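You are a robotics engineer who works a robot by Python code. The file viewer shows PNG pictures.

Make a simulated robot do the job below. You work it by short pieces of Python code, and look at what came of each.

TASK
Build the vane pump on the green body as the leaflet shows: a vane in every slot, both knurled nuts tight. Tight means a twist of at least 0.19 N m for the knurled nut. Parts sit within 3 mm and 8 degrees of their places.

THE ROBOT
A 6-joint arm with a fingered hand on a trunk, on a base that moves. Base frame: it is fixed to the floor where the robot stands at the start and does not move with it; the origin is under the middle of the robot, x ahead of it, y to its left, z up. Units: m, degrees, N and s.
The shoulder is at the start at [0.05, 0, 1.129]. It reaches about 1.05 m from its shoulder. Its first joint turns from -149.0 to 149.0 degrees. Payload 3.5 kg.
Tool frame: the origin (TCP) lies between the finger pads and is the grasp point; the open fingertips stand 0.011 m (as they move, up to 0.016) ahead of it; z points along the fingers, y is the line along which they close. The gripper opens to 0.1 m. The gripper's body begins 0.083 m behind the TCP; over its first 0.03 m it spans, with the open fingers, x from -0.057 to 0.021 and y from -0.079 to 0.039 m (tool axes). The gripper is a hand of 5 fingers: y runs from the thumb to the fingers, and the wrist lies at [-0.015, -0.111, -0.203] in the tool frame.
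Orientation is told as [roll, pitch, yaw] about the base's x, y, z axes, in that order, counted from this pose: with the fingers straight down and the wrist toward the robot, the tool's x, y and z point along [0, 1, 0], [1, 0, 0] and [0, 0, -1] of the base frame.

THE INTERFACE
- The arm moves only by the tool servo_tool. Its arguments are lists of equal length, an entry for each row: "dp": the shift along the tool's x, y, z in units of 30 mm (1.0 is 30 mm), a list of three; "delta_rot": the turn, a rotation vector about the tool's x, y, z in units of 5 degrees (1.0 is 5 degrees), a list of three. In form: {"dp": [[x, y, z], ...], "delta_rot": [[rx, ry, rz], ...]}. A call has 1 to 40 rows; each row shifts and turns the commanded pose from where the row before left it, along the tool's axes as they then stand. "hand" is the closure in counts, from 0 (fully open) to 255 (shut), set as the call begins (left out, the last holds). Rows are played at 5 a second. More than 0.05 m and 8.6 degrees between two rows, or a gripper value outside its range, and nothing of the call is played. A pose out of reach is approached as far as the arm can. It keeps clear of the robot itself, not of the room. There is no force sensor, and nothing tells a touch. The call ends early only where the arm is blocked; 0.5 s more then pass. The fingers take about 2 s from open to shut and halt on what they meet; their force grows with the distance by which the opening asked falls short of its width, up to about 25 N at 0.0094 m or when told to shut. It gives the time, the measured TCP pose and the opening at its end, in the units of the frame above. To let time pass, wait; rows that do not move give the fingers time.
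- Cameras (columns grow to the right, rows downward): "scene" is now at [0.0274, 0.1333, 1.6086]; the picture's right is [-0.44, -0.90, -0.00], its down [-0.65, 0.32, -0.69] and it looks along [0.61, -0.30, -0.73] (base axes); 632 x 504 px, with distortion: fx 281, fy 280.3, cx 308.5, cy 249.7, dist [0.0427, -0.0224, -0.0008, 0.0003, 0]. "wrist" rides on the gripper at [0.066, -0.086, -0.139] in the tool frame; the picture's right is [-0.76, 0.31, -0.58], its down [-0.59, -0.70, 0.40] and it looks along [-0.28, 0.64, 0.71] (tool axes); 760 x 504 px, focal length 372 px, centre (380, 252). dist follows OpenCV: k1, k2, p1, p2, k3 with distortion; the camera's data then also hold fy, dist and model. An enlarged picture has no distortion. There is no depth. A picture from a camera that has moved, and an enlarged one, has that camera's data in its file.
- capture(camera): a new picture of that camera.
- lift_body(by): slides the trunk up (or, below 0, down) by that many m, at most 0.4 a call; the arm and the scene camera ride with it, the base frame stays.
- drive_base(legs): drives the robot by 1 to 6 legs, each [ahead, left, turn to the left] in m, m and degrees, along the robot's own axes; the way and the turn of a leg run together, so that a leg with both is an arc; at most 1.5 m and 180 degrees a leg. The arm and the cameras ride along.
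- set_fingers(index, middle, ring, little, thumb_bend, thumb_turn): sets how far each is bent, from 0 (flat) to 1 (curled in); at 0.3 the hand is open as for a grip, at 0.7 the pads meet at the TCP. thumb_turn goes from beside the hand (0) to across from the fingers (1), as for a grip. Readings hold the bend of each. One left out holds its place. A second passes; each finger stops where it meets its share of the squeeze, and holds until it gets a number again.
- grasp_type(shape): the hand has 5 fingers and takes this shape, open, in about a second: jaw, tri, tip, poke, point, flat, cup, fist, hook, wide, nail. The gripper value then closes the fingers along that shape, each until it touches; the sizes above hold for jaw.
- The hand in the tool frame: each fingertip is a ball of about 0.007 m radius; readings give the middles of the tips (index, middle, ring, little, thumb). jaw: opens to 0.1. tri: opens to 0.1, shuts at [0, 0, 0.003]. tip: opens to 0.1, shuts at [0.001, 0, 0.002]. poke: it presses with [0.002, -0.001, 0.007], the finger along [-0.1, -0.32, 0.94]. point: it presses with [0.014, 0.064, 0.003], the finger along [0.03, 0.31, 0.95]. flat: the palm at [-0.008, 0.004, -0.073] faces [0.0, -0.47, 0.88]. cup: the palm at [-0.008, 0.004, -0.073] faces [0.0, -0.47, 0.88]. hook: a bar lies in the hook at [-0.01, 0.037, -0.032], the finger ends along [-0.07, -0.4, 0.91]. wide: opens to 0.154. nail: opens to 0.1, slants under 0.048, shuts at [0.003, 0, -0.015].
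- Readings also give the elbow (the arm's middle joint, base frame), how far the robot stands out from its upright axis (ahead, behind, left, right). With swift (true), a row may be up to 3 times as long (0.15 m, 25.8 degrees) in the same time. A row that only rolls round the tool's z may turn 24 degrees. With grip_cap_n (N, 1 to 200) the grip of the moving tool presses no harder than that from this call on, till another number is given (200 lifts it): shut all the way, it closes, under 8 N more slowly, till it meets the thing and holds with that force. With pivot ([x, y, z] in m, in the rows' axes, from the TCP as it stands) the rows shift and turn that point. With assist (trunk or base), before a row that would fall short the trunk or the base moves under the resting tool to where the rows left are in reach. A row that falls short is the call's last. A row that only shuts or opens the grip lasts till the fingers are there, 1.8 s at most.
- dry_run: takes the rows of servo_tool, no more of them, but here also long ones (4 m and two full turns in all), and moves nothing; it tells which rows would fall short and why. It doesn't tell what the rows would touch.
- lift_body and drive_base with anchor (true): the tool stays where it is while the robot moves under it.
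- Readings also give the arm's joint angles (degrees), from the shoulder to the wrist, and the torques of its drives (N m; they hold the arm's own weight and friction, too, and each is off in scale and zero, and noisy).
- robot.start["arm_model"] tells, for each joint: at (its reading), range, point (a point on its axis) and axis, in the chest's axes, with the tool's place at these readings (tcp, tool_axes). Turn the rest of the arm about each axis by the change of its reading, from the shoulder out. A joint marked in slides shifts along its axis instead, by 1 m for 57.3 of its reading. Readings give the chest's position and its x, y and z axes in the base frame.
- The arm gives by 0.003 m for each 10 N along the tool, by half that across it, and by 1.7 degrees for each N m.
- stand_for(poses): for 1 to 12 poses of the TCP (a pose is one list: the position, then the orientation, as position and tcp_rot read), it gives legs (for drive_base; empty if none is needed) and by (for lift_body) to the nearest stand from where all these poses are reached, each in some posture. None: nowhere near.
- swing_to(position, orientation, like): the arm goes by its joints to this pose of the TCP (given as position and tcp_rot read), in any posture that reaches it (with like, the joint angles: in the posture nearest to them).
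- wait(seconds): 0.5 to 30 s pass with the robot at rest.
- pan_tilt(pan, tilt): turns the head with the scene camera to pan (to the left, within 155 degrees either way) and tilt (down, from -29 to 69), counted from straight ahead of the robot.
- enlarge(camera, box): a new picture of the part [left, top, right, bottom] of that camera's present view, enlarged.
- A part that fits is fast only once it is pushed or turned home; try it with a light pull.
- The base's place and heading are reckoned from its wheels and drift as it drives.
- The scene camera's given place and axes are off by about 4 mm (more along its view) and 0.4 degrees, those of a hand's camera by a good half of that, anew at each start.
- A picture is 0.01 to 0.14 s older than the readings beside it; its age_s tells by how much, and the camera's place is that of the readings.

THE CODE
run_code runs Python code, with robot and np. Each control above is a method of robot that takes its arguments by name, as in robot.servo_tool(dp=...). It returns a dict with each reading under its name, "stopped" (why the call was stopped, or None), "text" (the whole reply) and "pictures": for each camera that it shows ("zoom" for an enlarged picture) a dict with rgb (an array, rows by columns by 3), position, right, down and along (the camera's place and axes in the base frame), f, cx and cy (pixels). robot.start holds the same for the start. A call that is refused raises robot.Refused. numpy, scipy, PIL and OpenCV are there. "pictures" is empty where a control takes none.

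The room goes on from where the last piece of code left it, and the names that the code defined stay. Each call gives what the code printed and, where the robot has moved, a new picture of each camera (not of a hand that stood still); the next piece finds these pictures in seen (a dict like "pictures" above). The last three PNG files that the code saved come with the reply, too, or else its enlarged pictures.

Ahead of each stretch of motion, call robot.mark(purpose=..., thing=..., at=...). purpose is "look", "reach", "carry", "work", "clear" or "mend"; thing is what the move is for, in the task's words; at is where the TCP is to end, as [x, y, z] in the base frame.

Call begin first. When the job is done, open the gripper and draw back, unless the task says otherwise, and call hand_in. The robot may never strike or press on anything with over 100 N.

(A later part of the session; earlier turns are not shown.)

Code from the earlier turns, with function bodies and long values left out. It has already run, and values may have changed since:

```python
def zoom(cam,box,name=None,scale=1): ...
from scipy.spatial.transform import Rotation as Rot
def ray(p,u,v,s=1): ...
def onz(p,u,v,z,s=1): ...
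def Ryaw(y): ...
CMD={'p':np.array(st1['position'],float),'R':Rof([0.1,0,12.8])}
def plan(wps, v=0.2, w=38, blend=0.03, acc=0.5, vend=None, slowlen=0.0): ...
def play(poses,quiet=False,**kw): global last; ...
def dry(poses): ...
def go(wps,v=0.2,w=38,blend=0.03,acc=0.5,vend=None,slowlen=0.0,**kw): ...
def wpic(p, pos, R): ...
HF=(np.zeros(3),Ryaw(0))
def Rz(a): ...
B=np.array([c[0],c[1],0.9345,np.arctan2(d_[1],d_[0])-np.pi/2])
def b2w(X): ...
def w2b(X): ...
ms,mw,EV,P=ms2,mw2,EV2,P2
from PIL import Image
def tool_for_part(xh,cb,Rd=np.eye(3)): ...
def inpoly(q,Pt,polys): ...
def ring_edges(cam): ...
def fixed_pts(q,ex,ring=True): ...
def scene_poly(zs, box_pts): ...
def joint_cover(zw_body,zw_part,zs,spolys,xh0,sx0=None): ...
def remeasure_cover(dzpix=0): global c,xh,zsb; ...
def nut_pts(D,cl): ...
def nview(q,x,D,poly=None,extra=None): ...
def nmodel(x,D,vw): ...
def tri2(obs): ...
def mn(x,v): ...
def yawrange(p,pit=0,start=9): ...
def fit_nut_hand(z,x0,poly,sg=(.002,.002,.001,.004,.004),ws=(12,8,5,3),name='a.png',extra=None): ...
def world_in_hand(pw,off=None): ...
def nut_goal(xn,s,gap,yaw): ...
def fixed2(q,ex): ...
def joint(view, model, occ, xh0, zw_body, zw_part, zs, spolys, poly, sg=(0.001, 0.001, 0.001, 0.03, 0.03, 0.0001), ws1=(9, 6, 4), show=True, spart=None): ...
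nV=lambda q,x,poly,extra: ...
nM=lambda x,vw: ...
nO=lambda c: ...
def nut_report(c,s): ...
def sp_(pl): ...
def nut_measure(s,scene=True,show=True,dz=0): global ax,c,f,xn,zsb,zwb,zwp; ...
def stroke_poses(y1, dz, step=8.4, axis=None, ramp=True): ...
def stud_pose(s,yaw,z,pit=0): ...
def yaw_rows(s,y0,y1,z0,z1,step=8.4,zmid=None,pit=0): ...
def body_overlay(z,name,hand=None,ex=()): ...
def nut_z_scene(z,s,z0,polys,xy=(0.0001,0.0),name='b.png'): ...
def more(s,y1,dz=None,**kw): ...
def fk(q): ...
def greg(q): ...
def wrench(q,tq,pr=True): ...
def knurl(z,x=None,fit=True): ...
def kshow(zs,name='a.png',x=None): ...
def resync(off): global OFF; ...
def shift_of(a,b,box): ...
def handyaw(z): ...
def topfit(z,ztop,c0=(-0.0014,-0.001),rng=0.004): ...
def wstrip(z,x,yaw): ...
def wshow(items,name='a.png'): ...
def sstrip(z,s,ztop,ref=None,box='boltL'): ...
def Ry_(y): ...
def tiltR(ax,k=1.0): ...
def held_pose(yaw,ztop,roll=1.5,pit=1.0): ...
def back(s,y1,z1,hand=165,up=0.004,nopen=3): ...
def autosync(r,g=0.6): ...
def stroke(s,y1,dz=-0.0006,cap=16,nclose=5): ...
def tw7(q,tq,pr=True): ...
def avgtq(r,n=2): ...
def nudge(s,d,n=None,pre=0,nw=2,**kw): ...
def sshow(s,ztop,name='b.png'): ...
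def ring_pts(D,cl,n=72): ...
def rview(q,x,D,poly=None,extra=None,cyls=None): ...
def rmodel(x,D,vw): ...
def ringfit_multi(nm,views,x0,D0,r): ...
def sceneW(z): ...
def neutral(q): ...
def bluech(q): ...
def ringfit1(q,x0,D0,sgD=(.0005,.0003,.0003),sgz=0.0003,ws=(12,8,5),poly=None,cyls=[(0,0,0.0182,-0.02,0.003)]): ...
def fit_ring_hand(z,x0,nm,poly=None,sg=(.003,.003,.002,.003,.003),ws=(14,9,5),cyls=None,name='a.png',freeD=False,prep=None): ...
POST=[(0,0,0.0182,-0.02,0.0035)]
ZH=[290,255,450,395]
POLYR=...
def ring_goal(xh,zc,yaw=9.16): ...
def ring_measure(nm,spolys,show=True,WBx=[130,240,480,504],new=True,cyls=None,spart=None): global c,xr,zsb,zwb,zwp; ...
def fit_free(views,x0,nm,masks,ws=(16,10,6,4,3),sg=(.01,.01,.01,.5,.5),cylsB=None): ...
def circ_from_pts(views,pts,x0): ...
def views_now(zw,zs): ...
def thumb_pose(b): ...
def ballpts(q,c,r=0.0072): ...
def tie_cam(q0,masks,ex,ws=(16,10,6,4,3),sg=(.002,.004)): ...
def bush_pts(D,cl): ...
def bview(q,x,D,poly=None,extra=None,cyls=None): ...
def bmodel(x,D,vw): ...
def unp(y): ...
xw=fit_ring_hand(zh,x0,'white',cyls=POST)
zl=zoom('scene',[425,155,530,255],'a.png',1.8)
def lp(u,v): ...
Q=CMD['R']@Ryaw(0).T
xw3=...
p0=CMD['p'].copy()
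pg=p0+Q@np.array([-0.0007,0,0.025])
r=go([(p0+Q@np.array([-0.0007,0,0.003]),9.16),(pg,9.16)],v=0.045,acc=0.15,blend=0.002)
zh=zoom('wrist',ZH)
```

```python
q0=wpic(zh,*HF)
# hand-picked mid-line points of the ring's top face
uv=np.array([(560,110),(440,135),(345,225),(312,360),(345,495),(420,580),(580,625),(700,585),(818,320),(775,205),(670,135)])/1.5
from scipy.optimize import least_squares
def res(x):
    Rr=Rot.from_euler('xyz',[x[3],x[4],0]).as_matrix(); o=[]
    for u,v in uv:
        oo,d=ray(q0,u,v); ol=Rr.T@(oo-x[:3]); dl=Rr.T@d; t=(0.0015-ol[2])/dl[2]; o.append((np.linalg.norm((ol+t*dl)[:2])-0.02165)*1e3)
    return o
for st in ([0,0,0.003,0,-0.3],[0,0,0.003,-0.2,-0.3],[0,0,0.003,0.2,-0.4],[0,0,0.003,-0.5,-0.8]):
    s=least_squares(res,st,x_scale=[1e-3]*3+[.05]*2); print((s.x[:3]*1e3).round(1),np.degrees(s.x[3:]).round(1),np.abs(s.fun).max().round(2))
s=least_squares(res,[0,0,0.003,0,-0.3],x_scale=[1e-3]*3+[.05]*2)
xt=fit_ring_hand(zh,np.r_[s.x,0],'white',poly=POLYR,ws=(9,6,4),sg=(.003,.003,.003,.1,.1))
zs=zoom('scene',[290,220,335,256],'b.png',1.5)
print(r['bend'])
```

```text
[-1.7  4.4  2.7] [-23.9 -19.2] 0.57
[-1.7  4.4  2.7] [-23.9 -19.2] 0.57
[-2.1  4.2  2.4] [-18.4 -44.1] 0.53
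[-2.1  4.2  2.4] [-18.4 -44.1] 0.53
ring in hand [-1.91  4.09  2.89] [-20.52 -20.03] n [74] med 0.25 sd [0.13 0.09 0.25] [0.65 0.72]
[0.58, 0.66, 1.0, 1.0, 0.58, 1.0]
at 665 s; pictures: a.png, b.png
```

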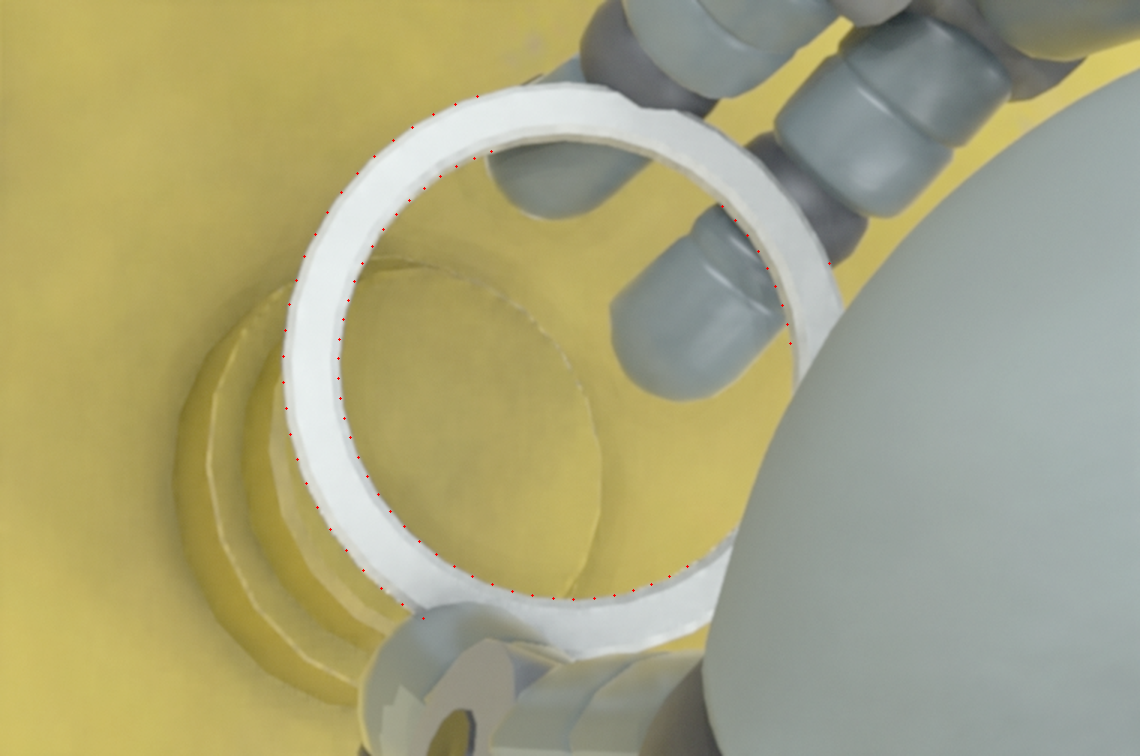

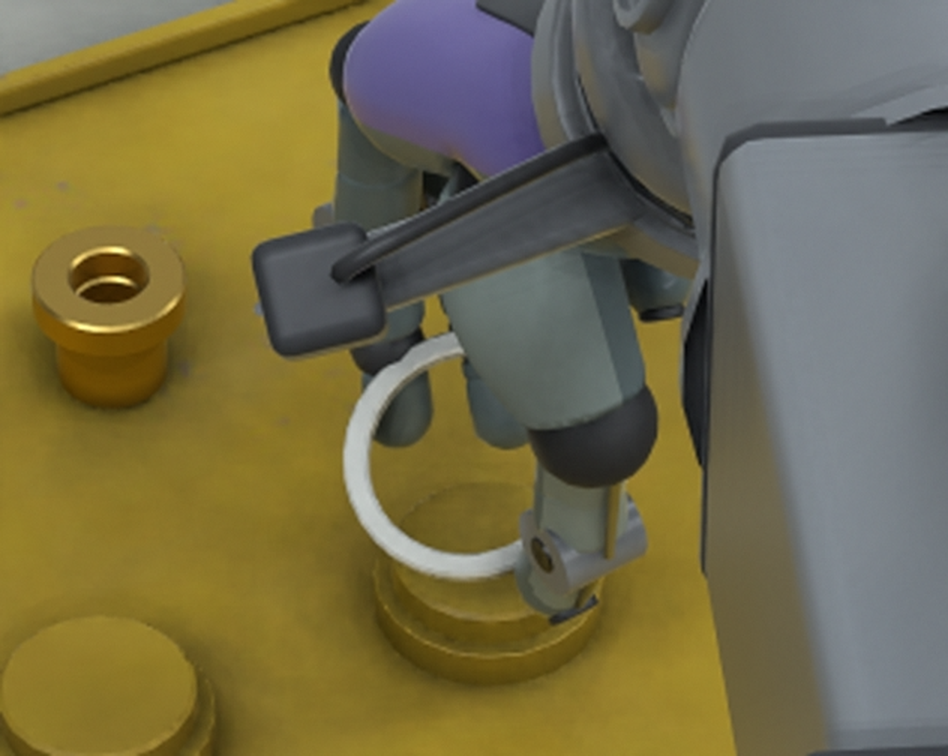

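```python
zh1=zh
r=robot.wait(seconds=1.0); last=r
print(r['fingertips'],r['bend'],r['grip_width'])
zh=zoom('wrist',ZH)
xt2=fit_ring_hand(zh,xt,'white',poly=POLYR,ws=(9,6,4),sg=(.003,.003,.003,.1,.1))
```

```text
[[0.0086, 0.0232, 0.0044], [-0.0092, 0.0139, 0.003], [-0.0237, -0.0195, -0.055], [-0.0321, -0.0169, -0.0628], [-0.0013, -0.0286, 0.0031]] [0.58, 0.65, 1.0, 1.0, 0.57, 1.0] 0.0302
ring in hand [-2.01  4.54  2.72] [-19.02 -20.16] n [78] med 0.24 sd [0.11 0.08 0.22] [0.63 0.65]
at 666 s; pictures: scene, wrist, a.png
```

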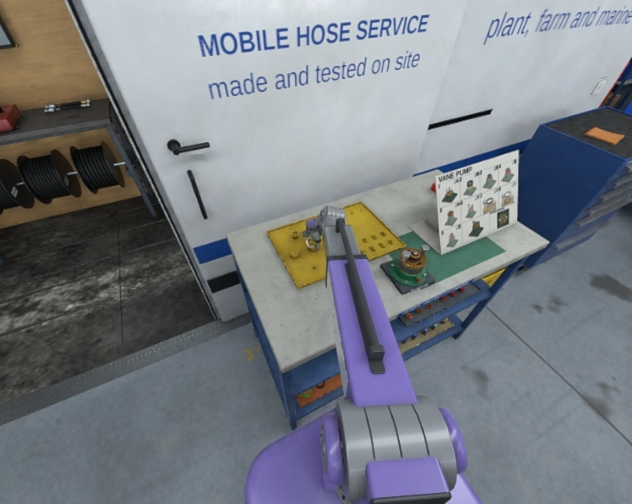

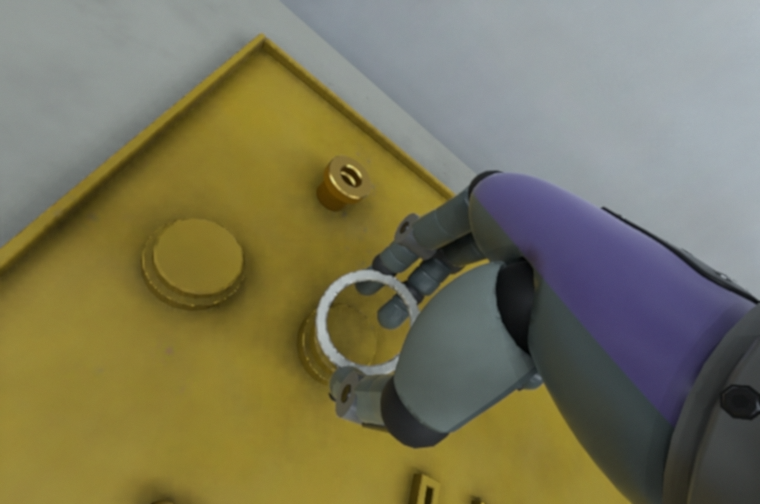

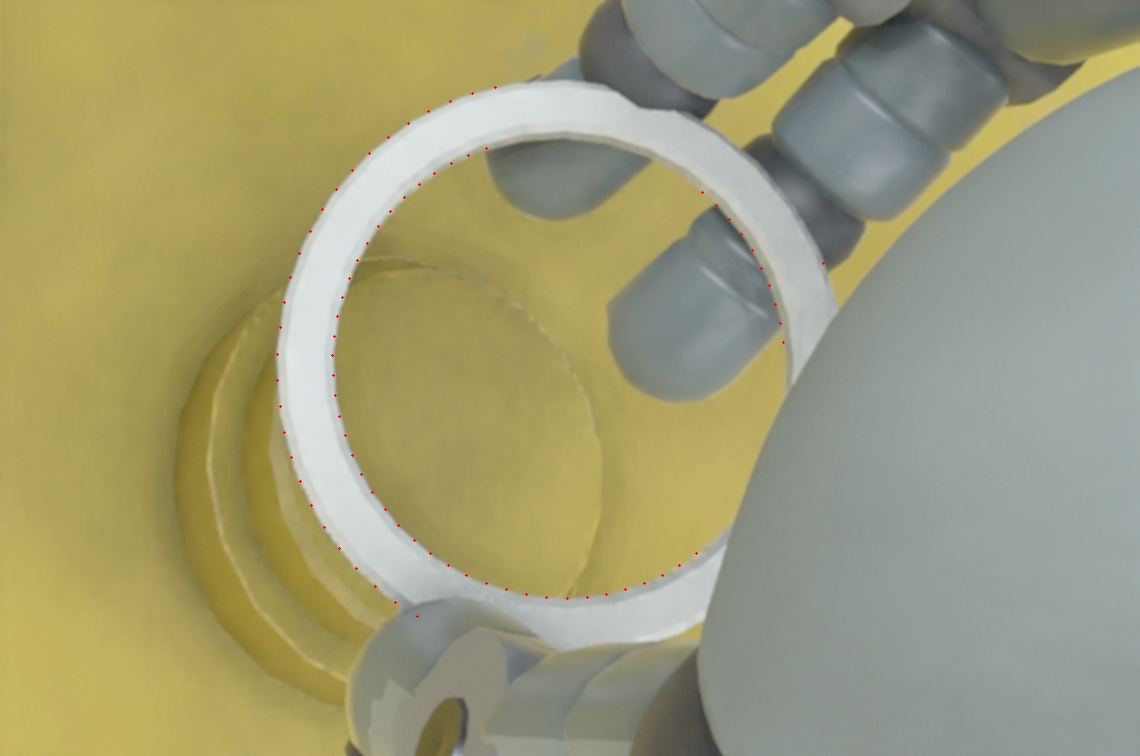

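```python
xr=xt2.copy()
R9=Ryaw(9.16)
def ring_level_goal(xh,cb): return b2w(np.array(cb,float))-Rz(B[3])@xh[:3]
e=np.array(r['position'])+[0,0.001,0]-CMD['p']; print('read-cmd',(e*1e3).round(1))
p=ring_level_goal(xr,[0.0,0.0003,0.090])+[0,0,0.0015]
ps=plan([((0.835,0.095,0.985),9.16),(p+[0.04,0.06,0.018],9.16),(p+[0,0,0.012],9.16),(p,9.16)],v=0.17,acc=0.3,blend=[0.04,0.03,0.008],vend=0.04,slowlen=0.01)
print(len(ps),dry(ps)[:60])
for a,_ in ps: print((w2b(a)*1e3).round(0),end=' ')
```

```text
read-cmd [-0.7  0.  -2.8]
16 every row is in reach
fingertips at the last pose, as now be
[242. 266.  -3.] [237. 263.  15.] [225. 255.  41.] [206. 234.  57.] [185. 209.  64.] [164. 184.  71.] [143. 159.  77.] [123. 134.  84.] [102. 109.  91.] [81. 84. 97.] [ 60.  59. 103.] [ 38.  34. 105.] [ 18.  13. 103.] [  5.  -1. 101.] [ 2. -4. 94.] [ 2. -4. 89.]
at 666 s; pictures: scene, wrist
```

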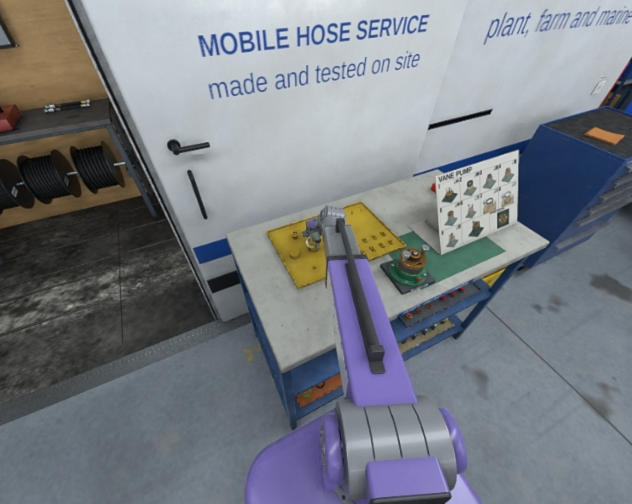

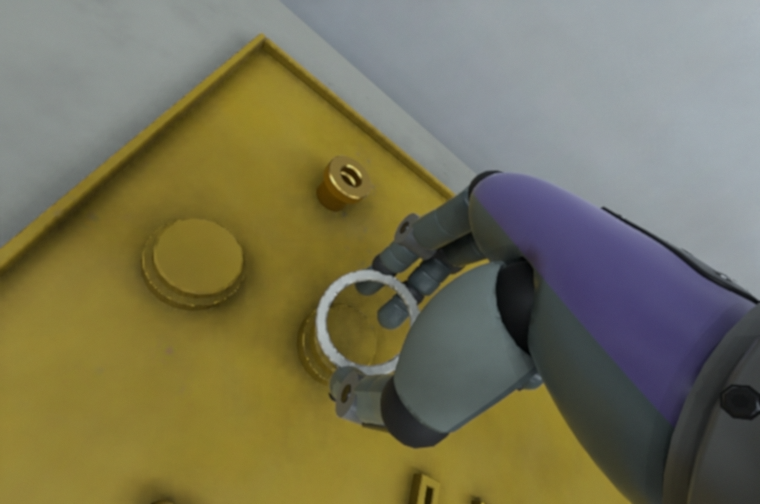

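```python
robot.mark(purpose='carry',thing='white ring',at=[float(v) for v in p])
r=play(ps)
print(r['fingertips'],r['bend'])
zh=zoom('wrist',ZH)
xr=fit_ring_hand(zh,xr,'white',poly=POLYR,ws=(9,6,4),sg=(.003,.003,.003,.1,.1))
zsb=zoom('scene',[384,222,444,284],'b.png',1.8)
```

```text
t=670.3 rows=16 pos=[0.6566, -0.1999, 1.0209] rot=[0.1, 0.4, 9.2] err_mm=[ 0.7 -0.4 -1.7] err_deg=[0.03 0.41 0.04] w=0.0315 stop=None
   q=[58.5, 91.5, 0.0, 4.6, 31.1, -71.2, -59.8] tq=[0.02, 21.19, 0.25, 0.11, 0.64, 0.66, 0.02] chestz=1.2095
[[0.0088, 0.0226, 0.0031], [-0.0093, 0.0131, 0.0013], [-0.0237, -0.0195, -0.055], [-0.0321, -0.0169, -0.0628], [-0.0013, -0.0286, 0.0031]] [0.58, 0.66, 1.0, 1.0, 0.55, 1.0]
ring in hand [-1.87  4.98  3.41] [-23.95 -19.38] n [74] med 0.23 sd [0.15 0.1  0.28] [0.52 0.77]
at 670 s; pictures: scene, wrist, a.png, b.png
```

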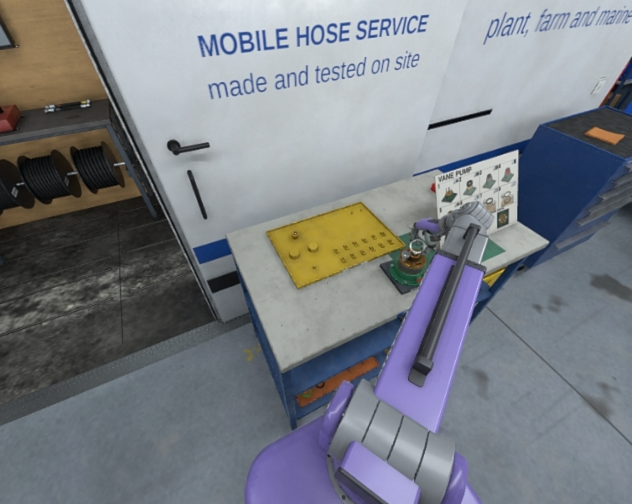

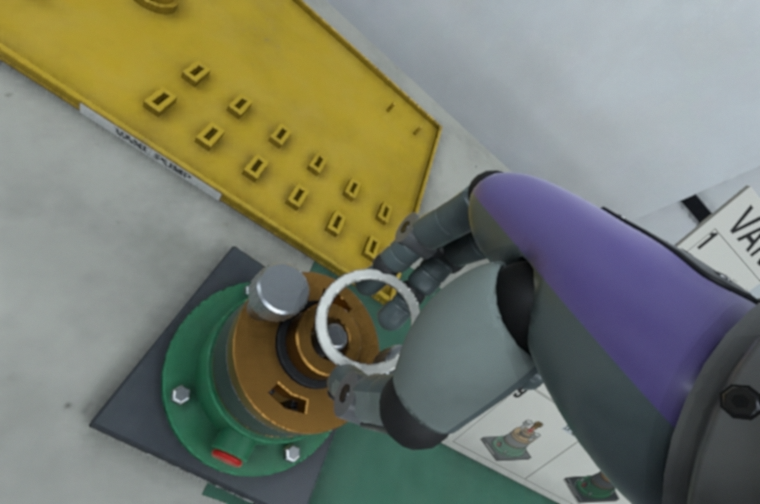

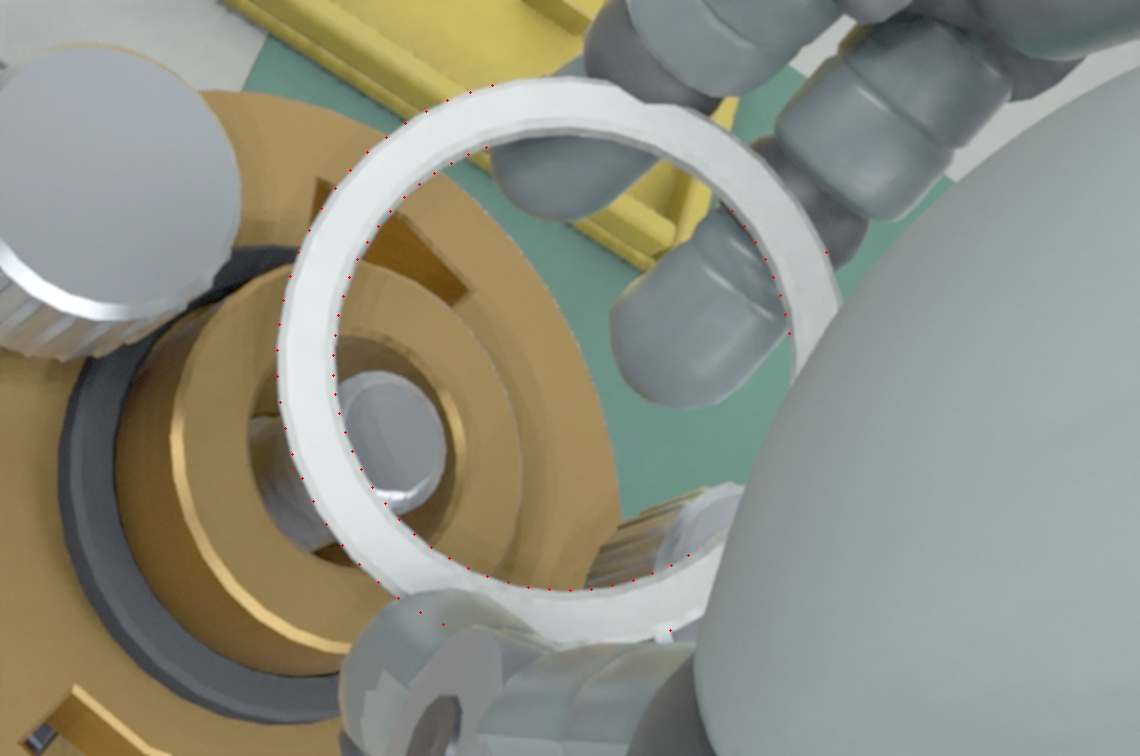

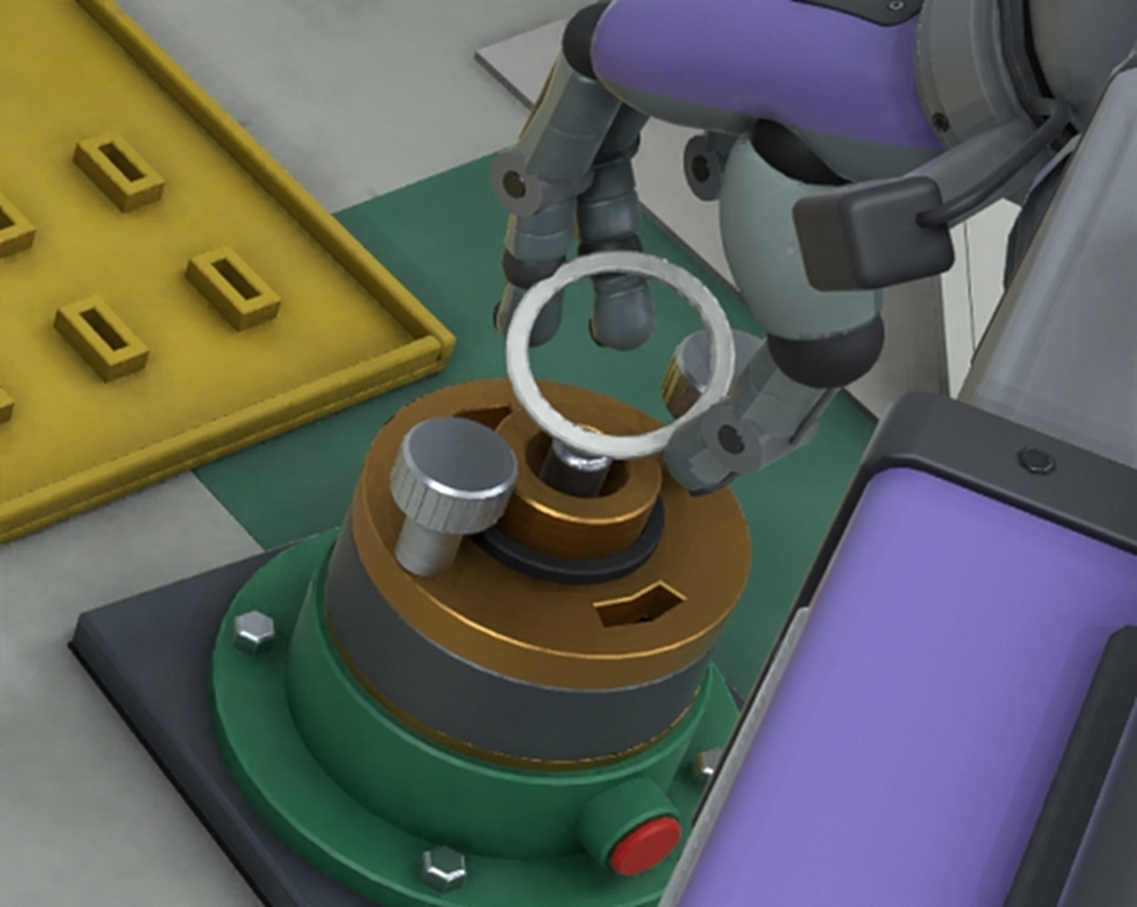

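```python
zwp=zh; zwb=zoom('wrist',[130,240,480,504])
S=1/1.8
arm=np.array([[900,390],[800,600],[640,907],[1137,907],[1137,0],[560,0],[700,130],[715,280],[760,340],[735,385],[660,440],[665,495],[760,490],[830,430]])*S
fing=np.array([[560,0],[485,180],[490,340],[560,352],[655,352],[650,100]])*S
ringm=np.array([[500,250],[500,410],[590,470],[740,440],[740,250]])*S
c,ax=ring_measure('white',[arm,fing,ringm],new=False,spart=[arm])
```

```text
n [162, 74, 152, 132] med 0.24 hand off [ 0.66 -0.65 -1.47] in hand [-2.18  5.3   4.15] [-26.17 -20.88  -0.  ]
ring centre [ 0.37  0.32 91.46] lean [-18.12  25.34]
at 670 s; pictures: a.png, b.png
```

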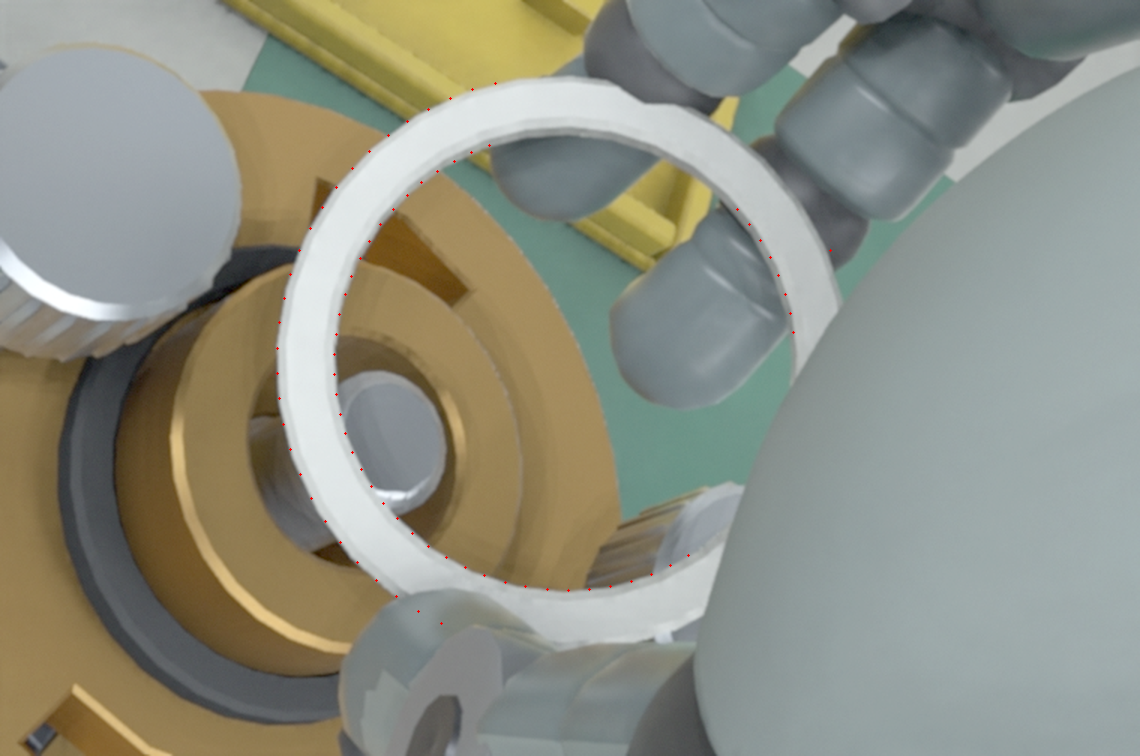

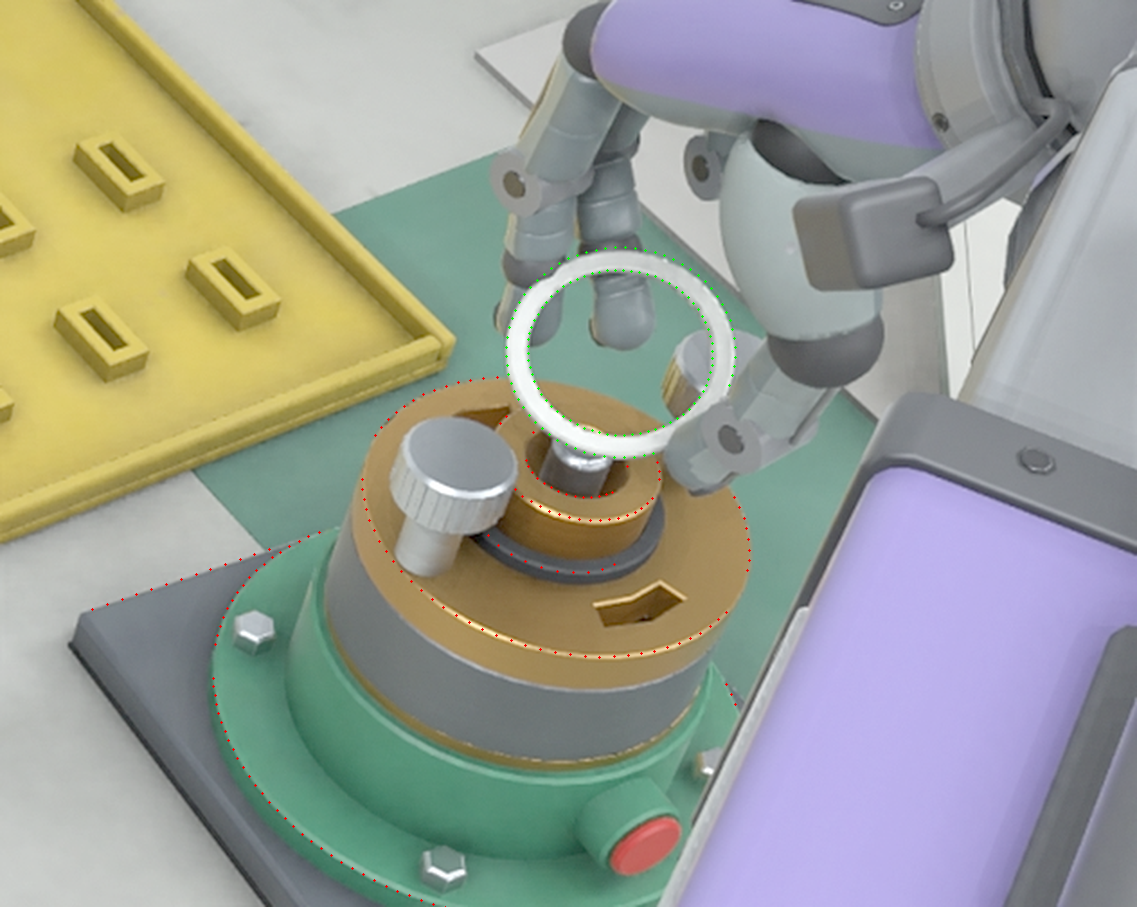

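```python
OBS={'nutL':(0,.0375,.0124,.060,.0727),'nutR':(0,-.0375,.0124,.060,.0727),'boss':(.0002,.0006,.0186,.038,.0563),'shaft':(0,0,.0067,.04,.0606)}
def dcyl(Pt,o):
    cx,cy,r_,z0,z1=o; a=np.hypot(Pt[:,0]-cx,Pt[:,1]-cy)-r_; b=np.maximum(z0-Pt[:,2],Pt[:,2]-z1)
    return np.where((a>0)&(b>0),np.hypot(a,b),np.maximum(a,b))
ph=np.arange(120)*2*np.pi/120
RP=np.vstack([np.c_[r_*np.cos(ph),r_*np.sin(ph),np.full(120,z_)] for r_,z_ in [(.0194,.0014),(.0194,-.0014),(.0239,.0014),(.0239,-.0014),(.020,-.002),(.0233,-.002),(.0216,-.002)]])
def tipsH(r): t=np.array(r['fingertips']); return np.c_[t[:,1],t[:,0],-t[:,2]][[0,1,4]]
def clear(cb,Rb,xh,tips):
    # cb ring centre (body), Rb hand rotation (body)
    Rr=Rb@Rot.from_euler('xyz',xh[3:6]).as_matrix(); Pt=RP@Rr.T+cb; T=(tips-xh[:3])@Rb.T+cb
    o={k:round(dcyl(Pt,v).min()*1e3,1) for k,v in OBS.items()}
    tb=[round(min(dcyl(T[i:i+1],v)[0] for v in OBS.values())*1e3-7.2,1) for i in range(3)]
    return o,tb,np.degrees(Rr[:2,2]).round(1)
tips=tipsH(r); tips[:2,2]-=0.001
for roll,z in [(0,.080),(0,.072),(12,.080),(12,.076),(12,.074),(18,.076)]:
    print(roll,z,*clear(np.array([0,0.0003,z]),Rot.from_euler('x',roll,degrees=True).as_matrix(),xr,tips))
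resync(joint.off)
def ring_pose(cb,roll,pitch=0,xh=None):
    xh=xr if xh is None else xh
    Qh=Rz(B[3])@Rot.from_euler('xy',[roll,pitch],degrees=True).as_matrix(); return b2w(np.array(cb,float))-Qh@xh[:3],Qh@Ryaw(0)
ps=plan([ring_pose([0,0.0002,.0745],12)],v=0.03,w=15,acc=0.1); print(len(ps),dry(ps)[:40])
print(dry(plan([ring_pose([0,0.0002,.056],26)],v=0.03,w=15,acc=0.1))[:40])
```

```text
0 0.08 {'nutL': np.float64(2.9), 'nutR': np.float64(14.1), 'boss': np.float64(9.3), 'shaft': np.float64(11.5)} [np.float64(9.4), np.float64(8.2), np.float64(11.5)] [-18.3  25.3]
0 0.072 {'nutL': np.float64(2.9), 'nutR': np.float64(7.7), 'boss': np.float64(1.3), 'shaft': np.float64(9.0)} [np.float64(2.5), np.float64(2.4), np.float64(5.1)] [-18.3  25.3]
12 0.08 {'nutL': np.float64(2.2), 'nutR': np.float64(10.0), 'boss': np.float64(12.4), 'shaft': np.float64(14.4)} [np.float64(10.4), np.float64(7.2), np.float64(10.3)] [-18.3  14.7]
12 0.076 {'nutL': np.float64(1.4), 'nutR': np.float64(6.7), 'boss': np.float64(8.5), 'shaft': np.float64(12.2)} [np.float64(6.7), np.float64(3.3), np.float64(6.9)] [-18.3  14.7]
12 0.074 {'nutL': np.float64(1.4), 'nutR': np.float64(5.1), 'boss': np.float64(6.6), 'shaft': np.float64(11.4)} [np.float64(5.0), np.float64(1.3), np.float64(5.4)] [-18.3  14.7]
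18 0.076 {'nutL': np.float64(1.2), 'nutR': np.float64(4.7), 'boss': np.float64(9.8), 'shaft': np.float64(13.1)} [np.float64(7.3), np.float64(1.9), np.float64(6.4)] [-18.3   9.2]
6 every row is in reach
fingertips at the 
every row is in reach
fingertips at the
at 670 s; pictures: scene, wrist
```

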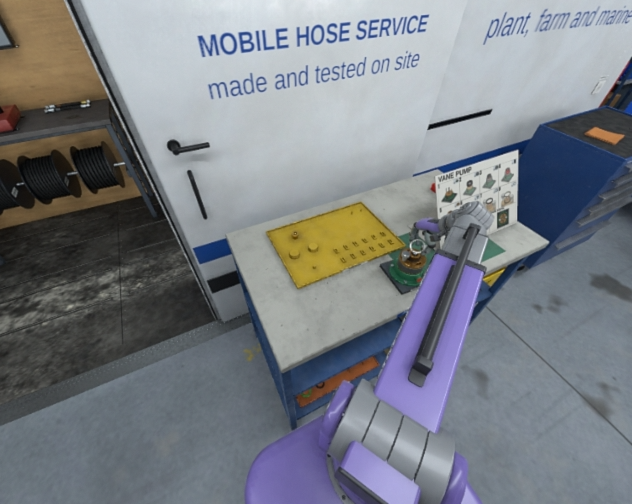

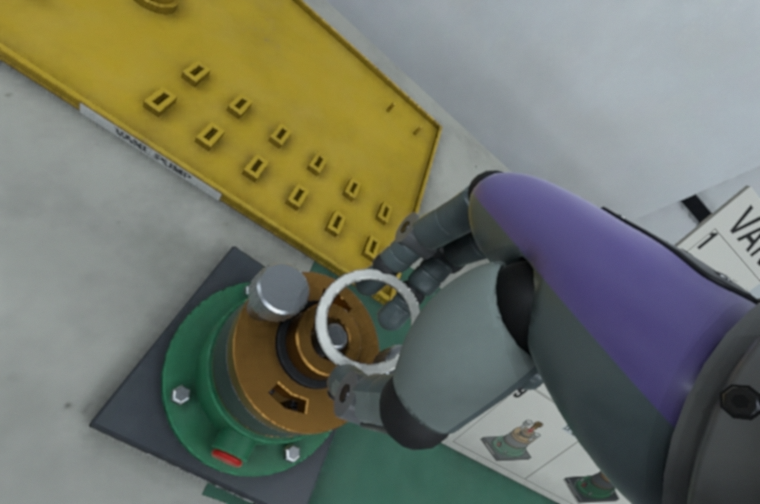

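```python
ql=sceneW(zl)
bl=onz(ql,248/1.8,903/1.8,0.880); br=onz(ql,920/1.8,620/1.8,0.880)
print('bottom corners body',(w2b(bl)*1e3).round(0),(w2b(br)*1e3).round(0))
e=(br-bl)/np.linalg.norm(br-bl)
o,d=ray(ql,195/1.8,192/1.8); t=((bl-o)@e)/(d@e); tl=o+t*d; print('top left body',(w2b(tl)*1e3).round(0))
print('bench z in body',(0.880-B[2])*1e3)
```

```text
bottom corners body [  30. -179.  -54.] [  54. -596.  -54.]
top left body [ 180. -170.  206.]
bench z in body -53.805887562281995
at 670 s; pictures: none, as the robot has not moved
```

```python
g=ring_pose([0,-0.0004,.0745],12)
robot.mark(purpose='carry',thing='white ring',at=[float(v) for v in g[0]])
r=go([g],v=0.03,w=15,acc=0.1)
print(r['fingertips'],r['bend']); tw7(r['joint angles'],r['joint torques'])
zwp=zoom('wrist',ZH); zwb=zoom('wrist',[130,240,480,504]); zsb=zoom('scene',[384,222,444,284],'b.png',1.8)
xr=fit_ring_hand(zwp,xr,'white',poly=POLYR,ws=(9,6,4),sg=(.003,.003,.003,.1,.1))
```

```text
t=672.0 rows=6 pos=[0.6551, -0.202, 1.0041] rot=[11.7, 0.3, 9.4] err_mm=[-1.  -2.1  1. ] err_deg=[-0.34  0.25  0.24] w=0.0223 stop=None
   q=[60.9, 89.1, 0.0, 6.6, 37.1, -78.5, -57.6] tq=[0.47, 21.25, 0.74, -0.85, 0.65, 0.18, -0.08] chestz=1.2095
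[[0.0078, 0.0127, 0.0029], [-0.0083, 0.0085, 0.0022], [-0.0216, -0.0201, -0.0562], [-0.0322, -0.0171, -0.0613], [0.0009, -0.0125, -0.0008]] [0.68, 0.7, 1.0, 1.0, 0.61, 1.0]
   F tool [-0.5 -0.5  1.9] d7 0.04 twist(j7) 0.08 Mz -0.05
ring in hand [-3.76  5.95  6.02] [-23.8  -20.86] n [21] med 0.52 sd [0.48 0.31 0.88] [1.56 3.15]
at 672 s; pictures: scene, wrist, b.png, a.png
```

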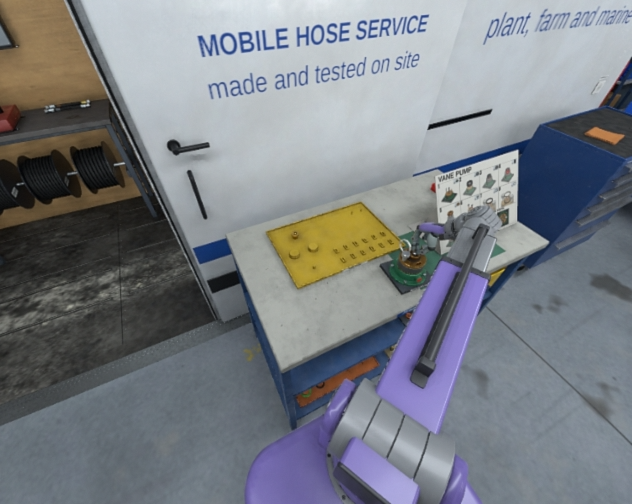

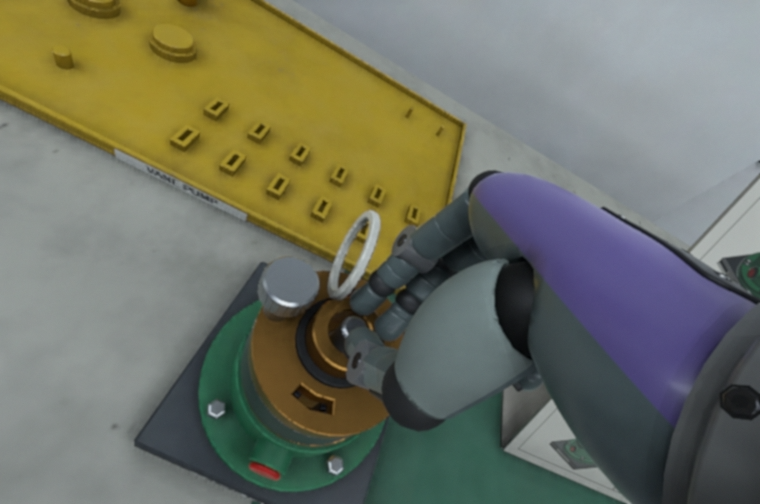

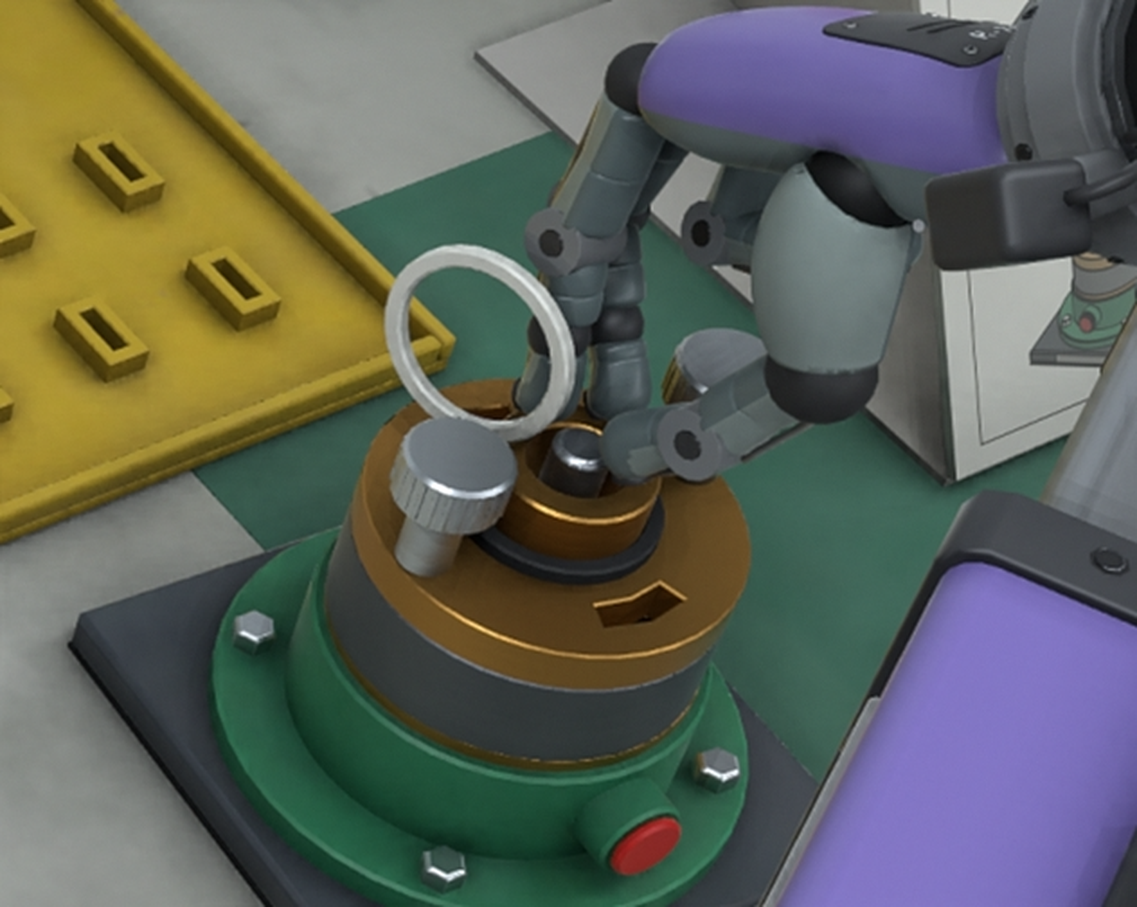

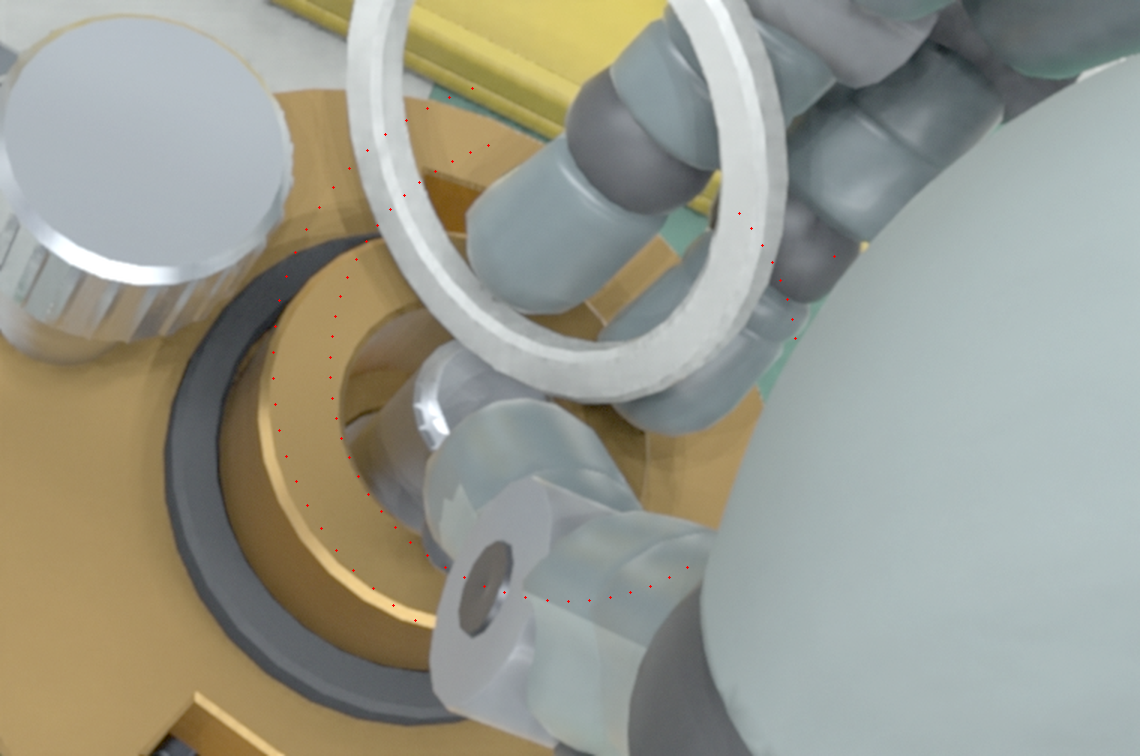

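```python
r=robot.wait(seconds=2.0); last=r
print(r['fingertips'],r['bend'],r['position'])
sc=robot.capture(camera='scene')['pictures']['scene']
Image.fromarray(sc['rgb']).resize((1264,1008),Image.LANCZOS).save('a.png')
zsb=zoom('scene',[340,205,460,301],'b.png',1.8)
```

```text
[[0.0085, 0.0114, 0.0028], [-0.0091, 0.0038, 0.0038], [-0.023, -0.0201, -0.0488], [-0.0343, -0.0164, -0.0559], [0.0015, -0.0051, 0.002]] [0.66, 0.71, 0.98, 1.0, 0.71, 1.0] [0.6558, -0.2009, 1.0058]
at 675 s; pictures: scene, wrist, a.png, b.png
```

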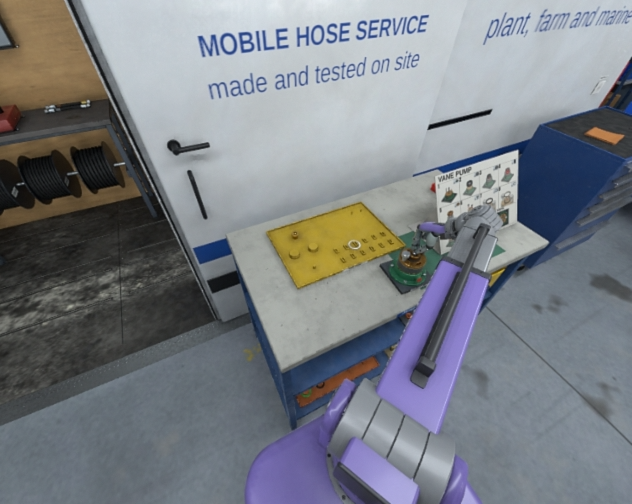

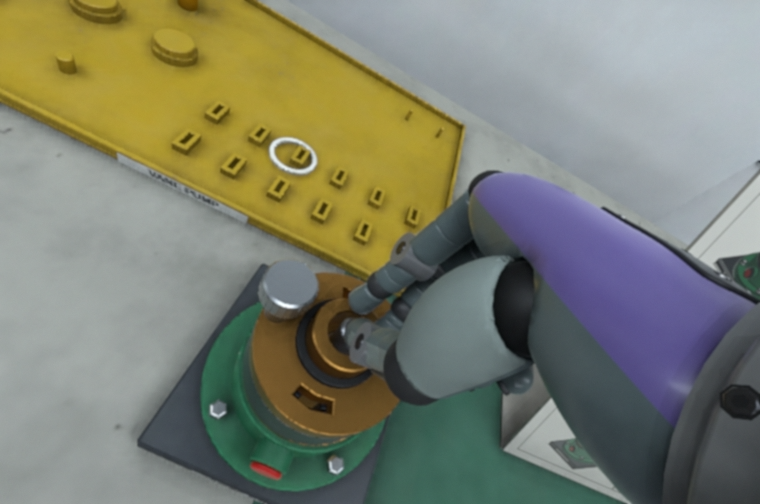

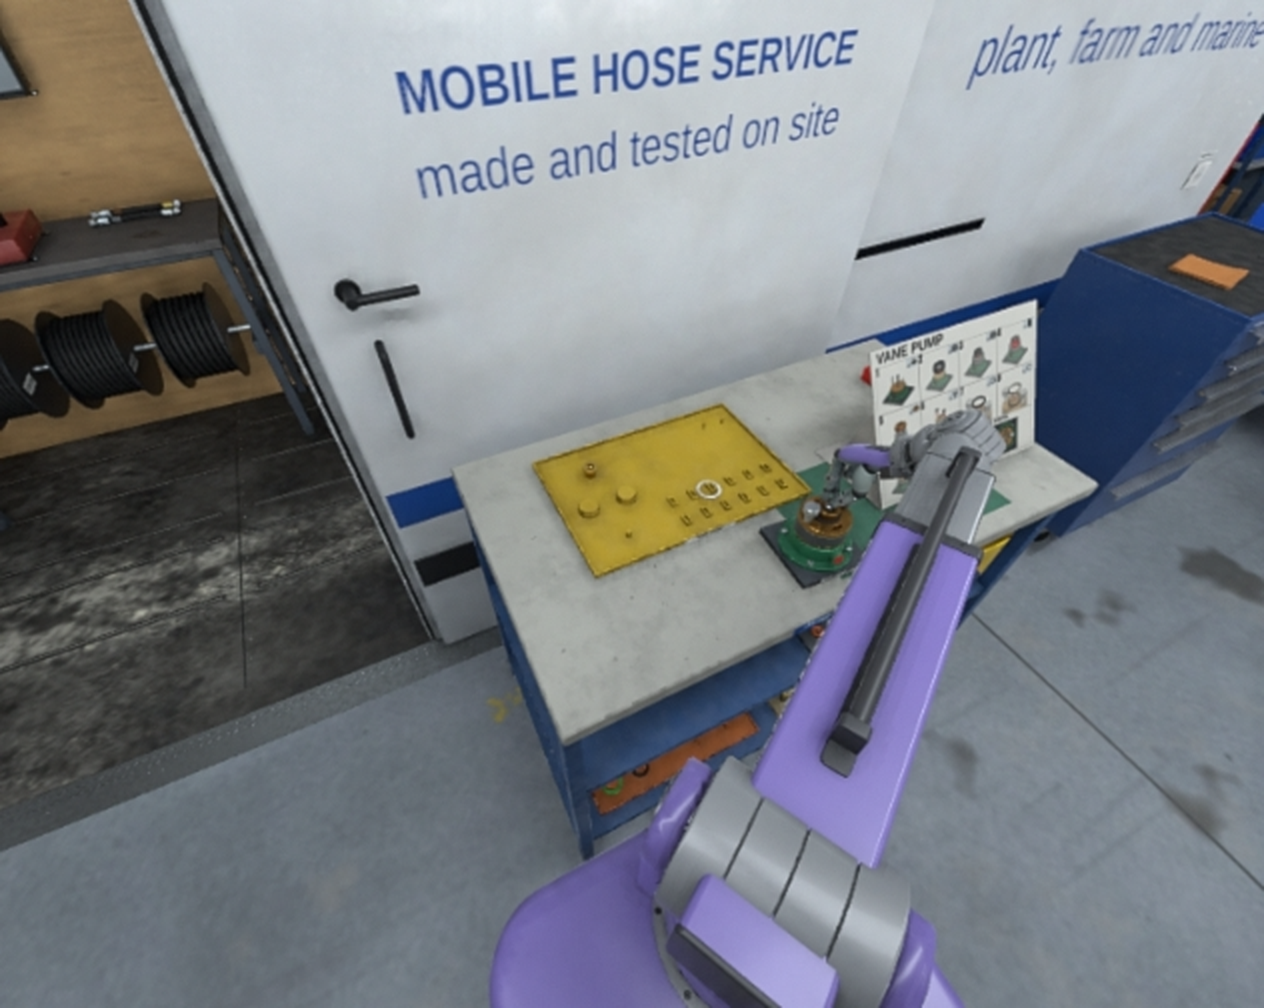

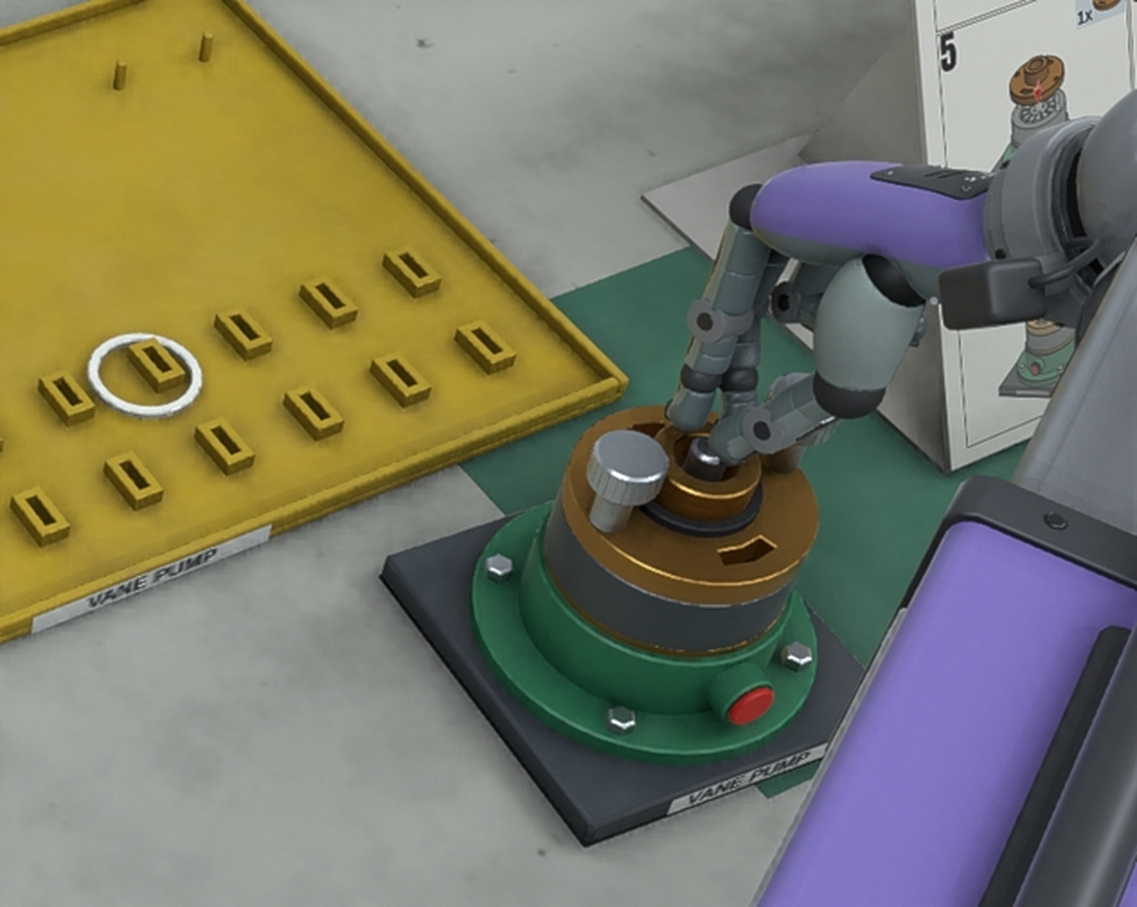

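```python
zs2=zoom('scene',[335,229,375,261],'b.png',1.8); zw2=zoom('wrist',[235,110,355,210],'c.png',1.6)
zwb=zoom('wrist',[130,240,480,504])
qs=sceneW(zs2)
print([k for k in P.keys()])
print(onz(qs,316,252,0.8875))
```

```text
['B1', 'B2', 'B3', 'B4', 'B5', 'B6', 'F1', 'F2', 'F3', 'F4', 'F5', 'F6', 'black', 'boltBL', 'boltFL', 'boltFR', 'boss', 'bush', 'covL', 'covR', 'nutL', 'nutR', 'peg', 'red', 'ringL', 'ringR', 'rotor', 'shaft', 'studL', 'studR', 'white']
[ 0.8281 -0.0613  0.8875]
at 675 s; pictures: b.png, c.png
```

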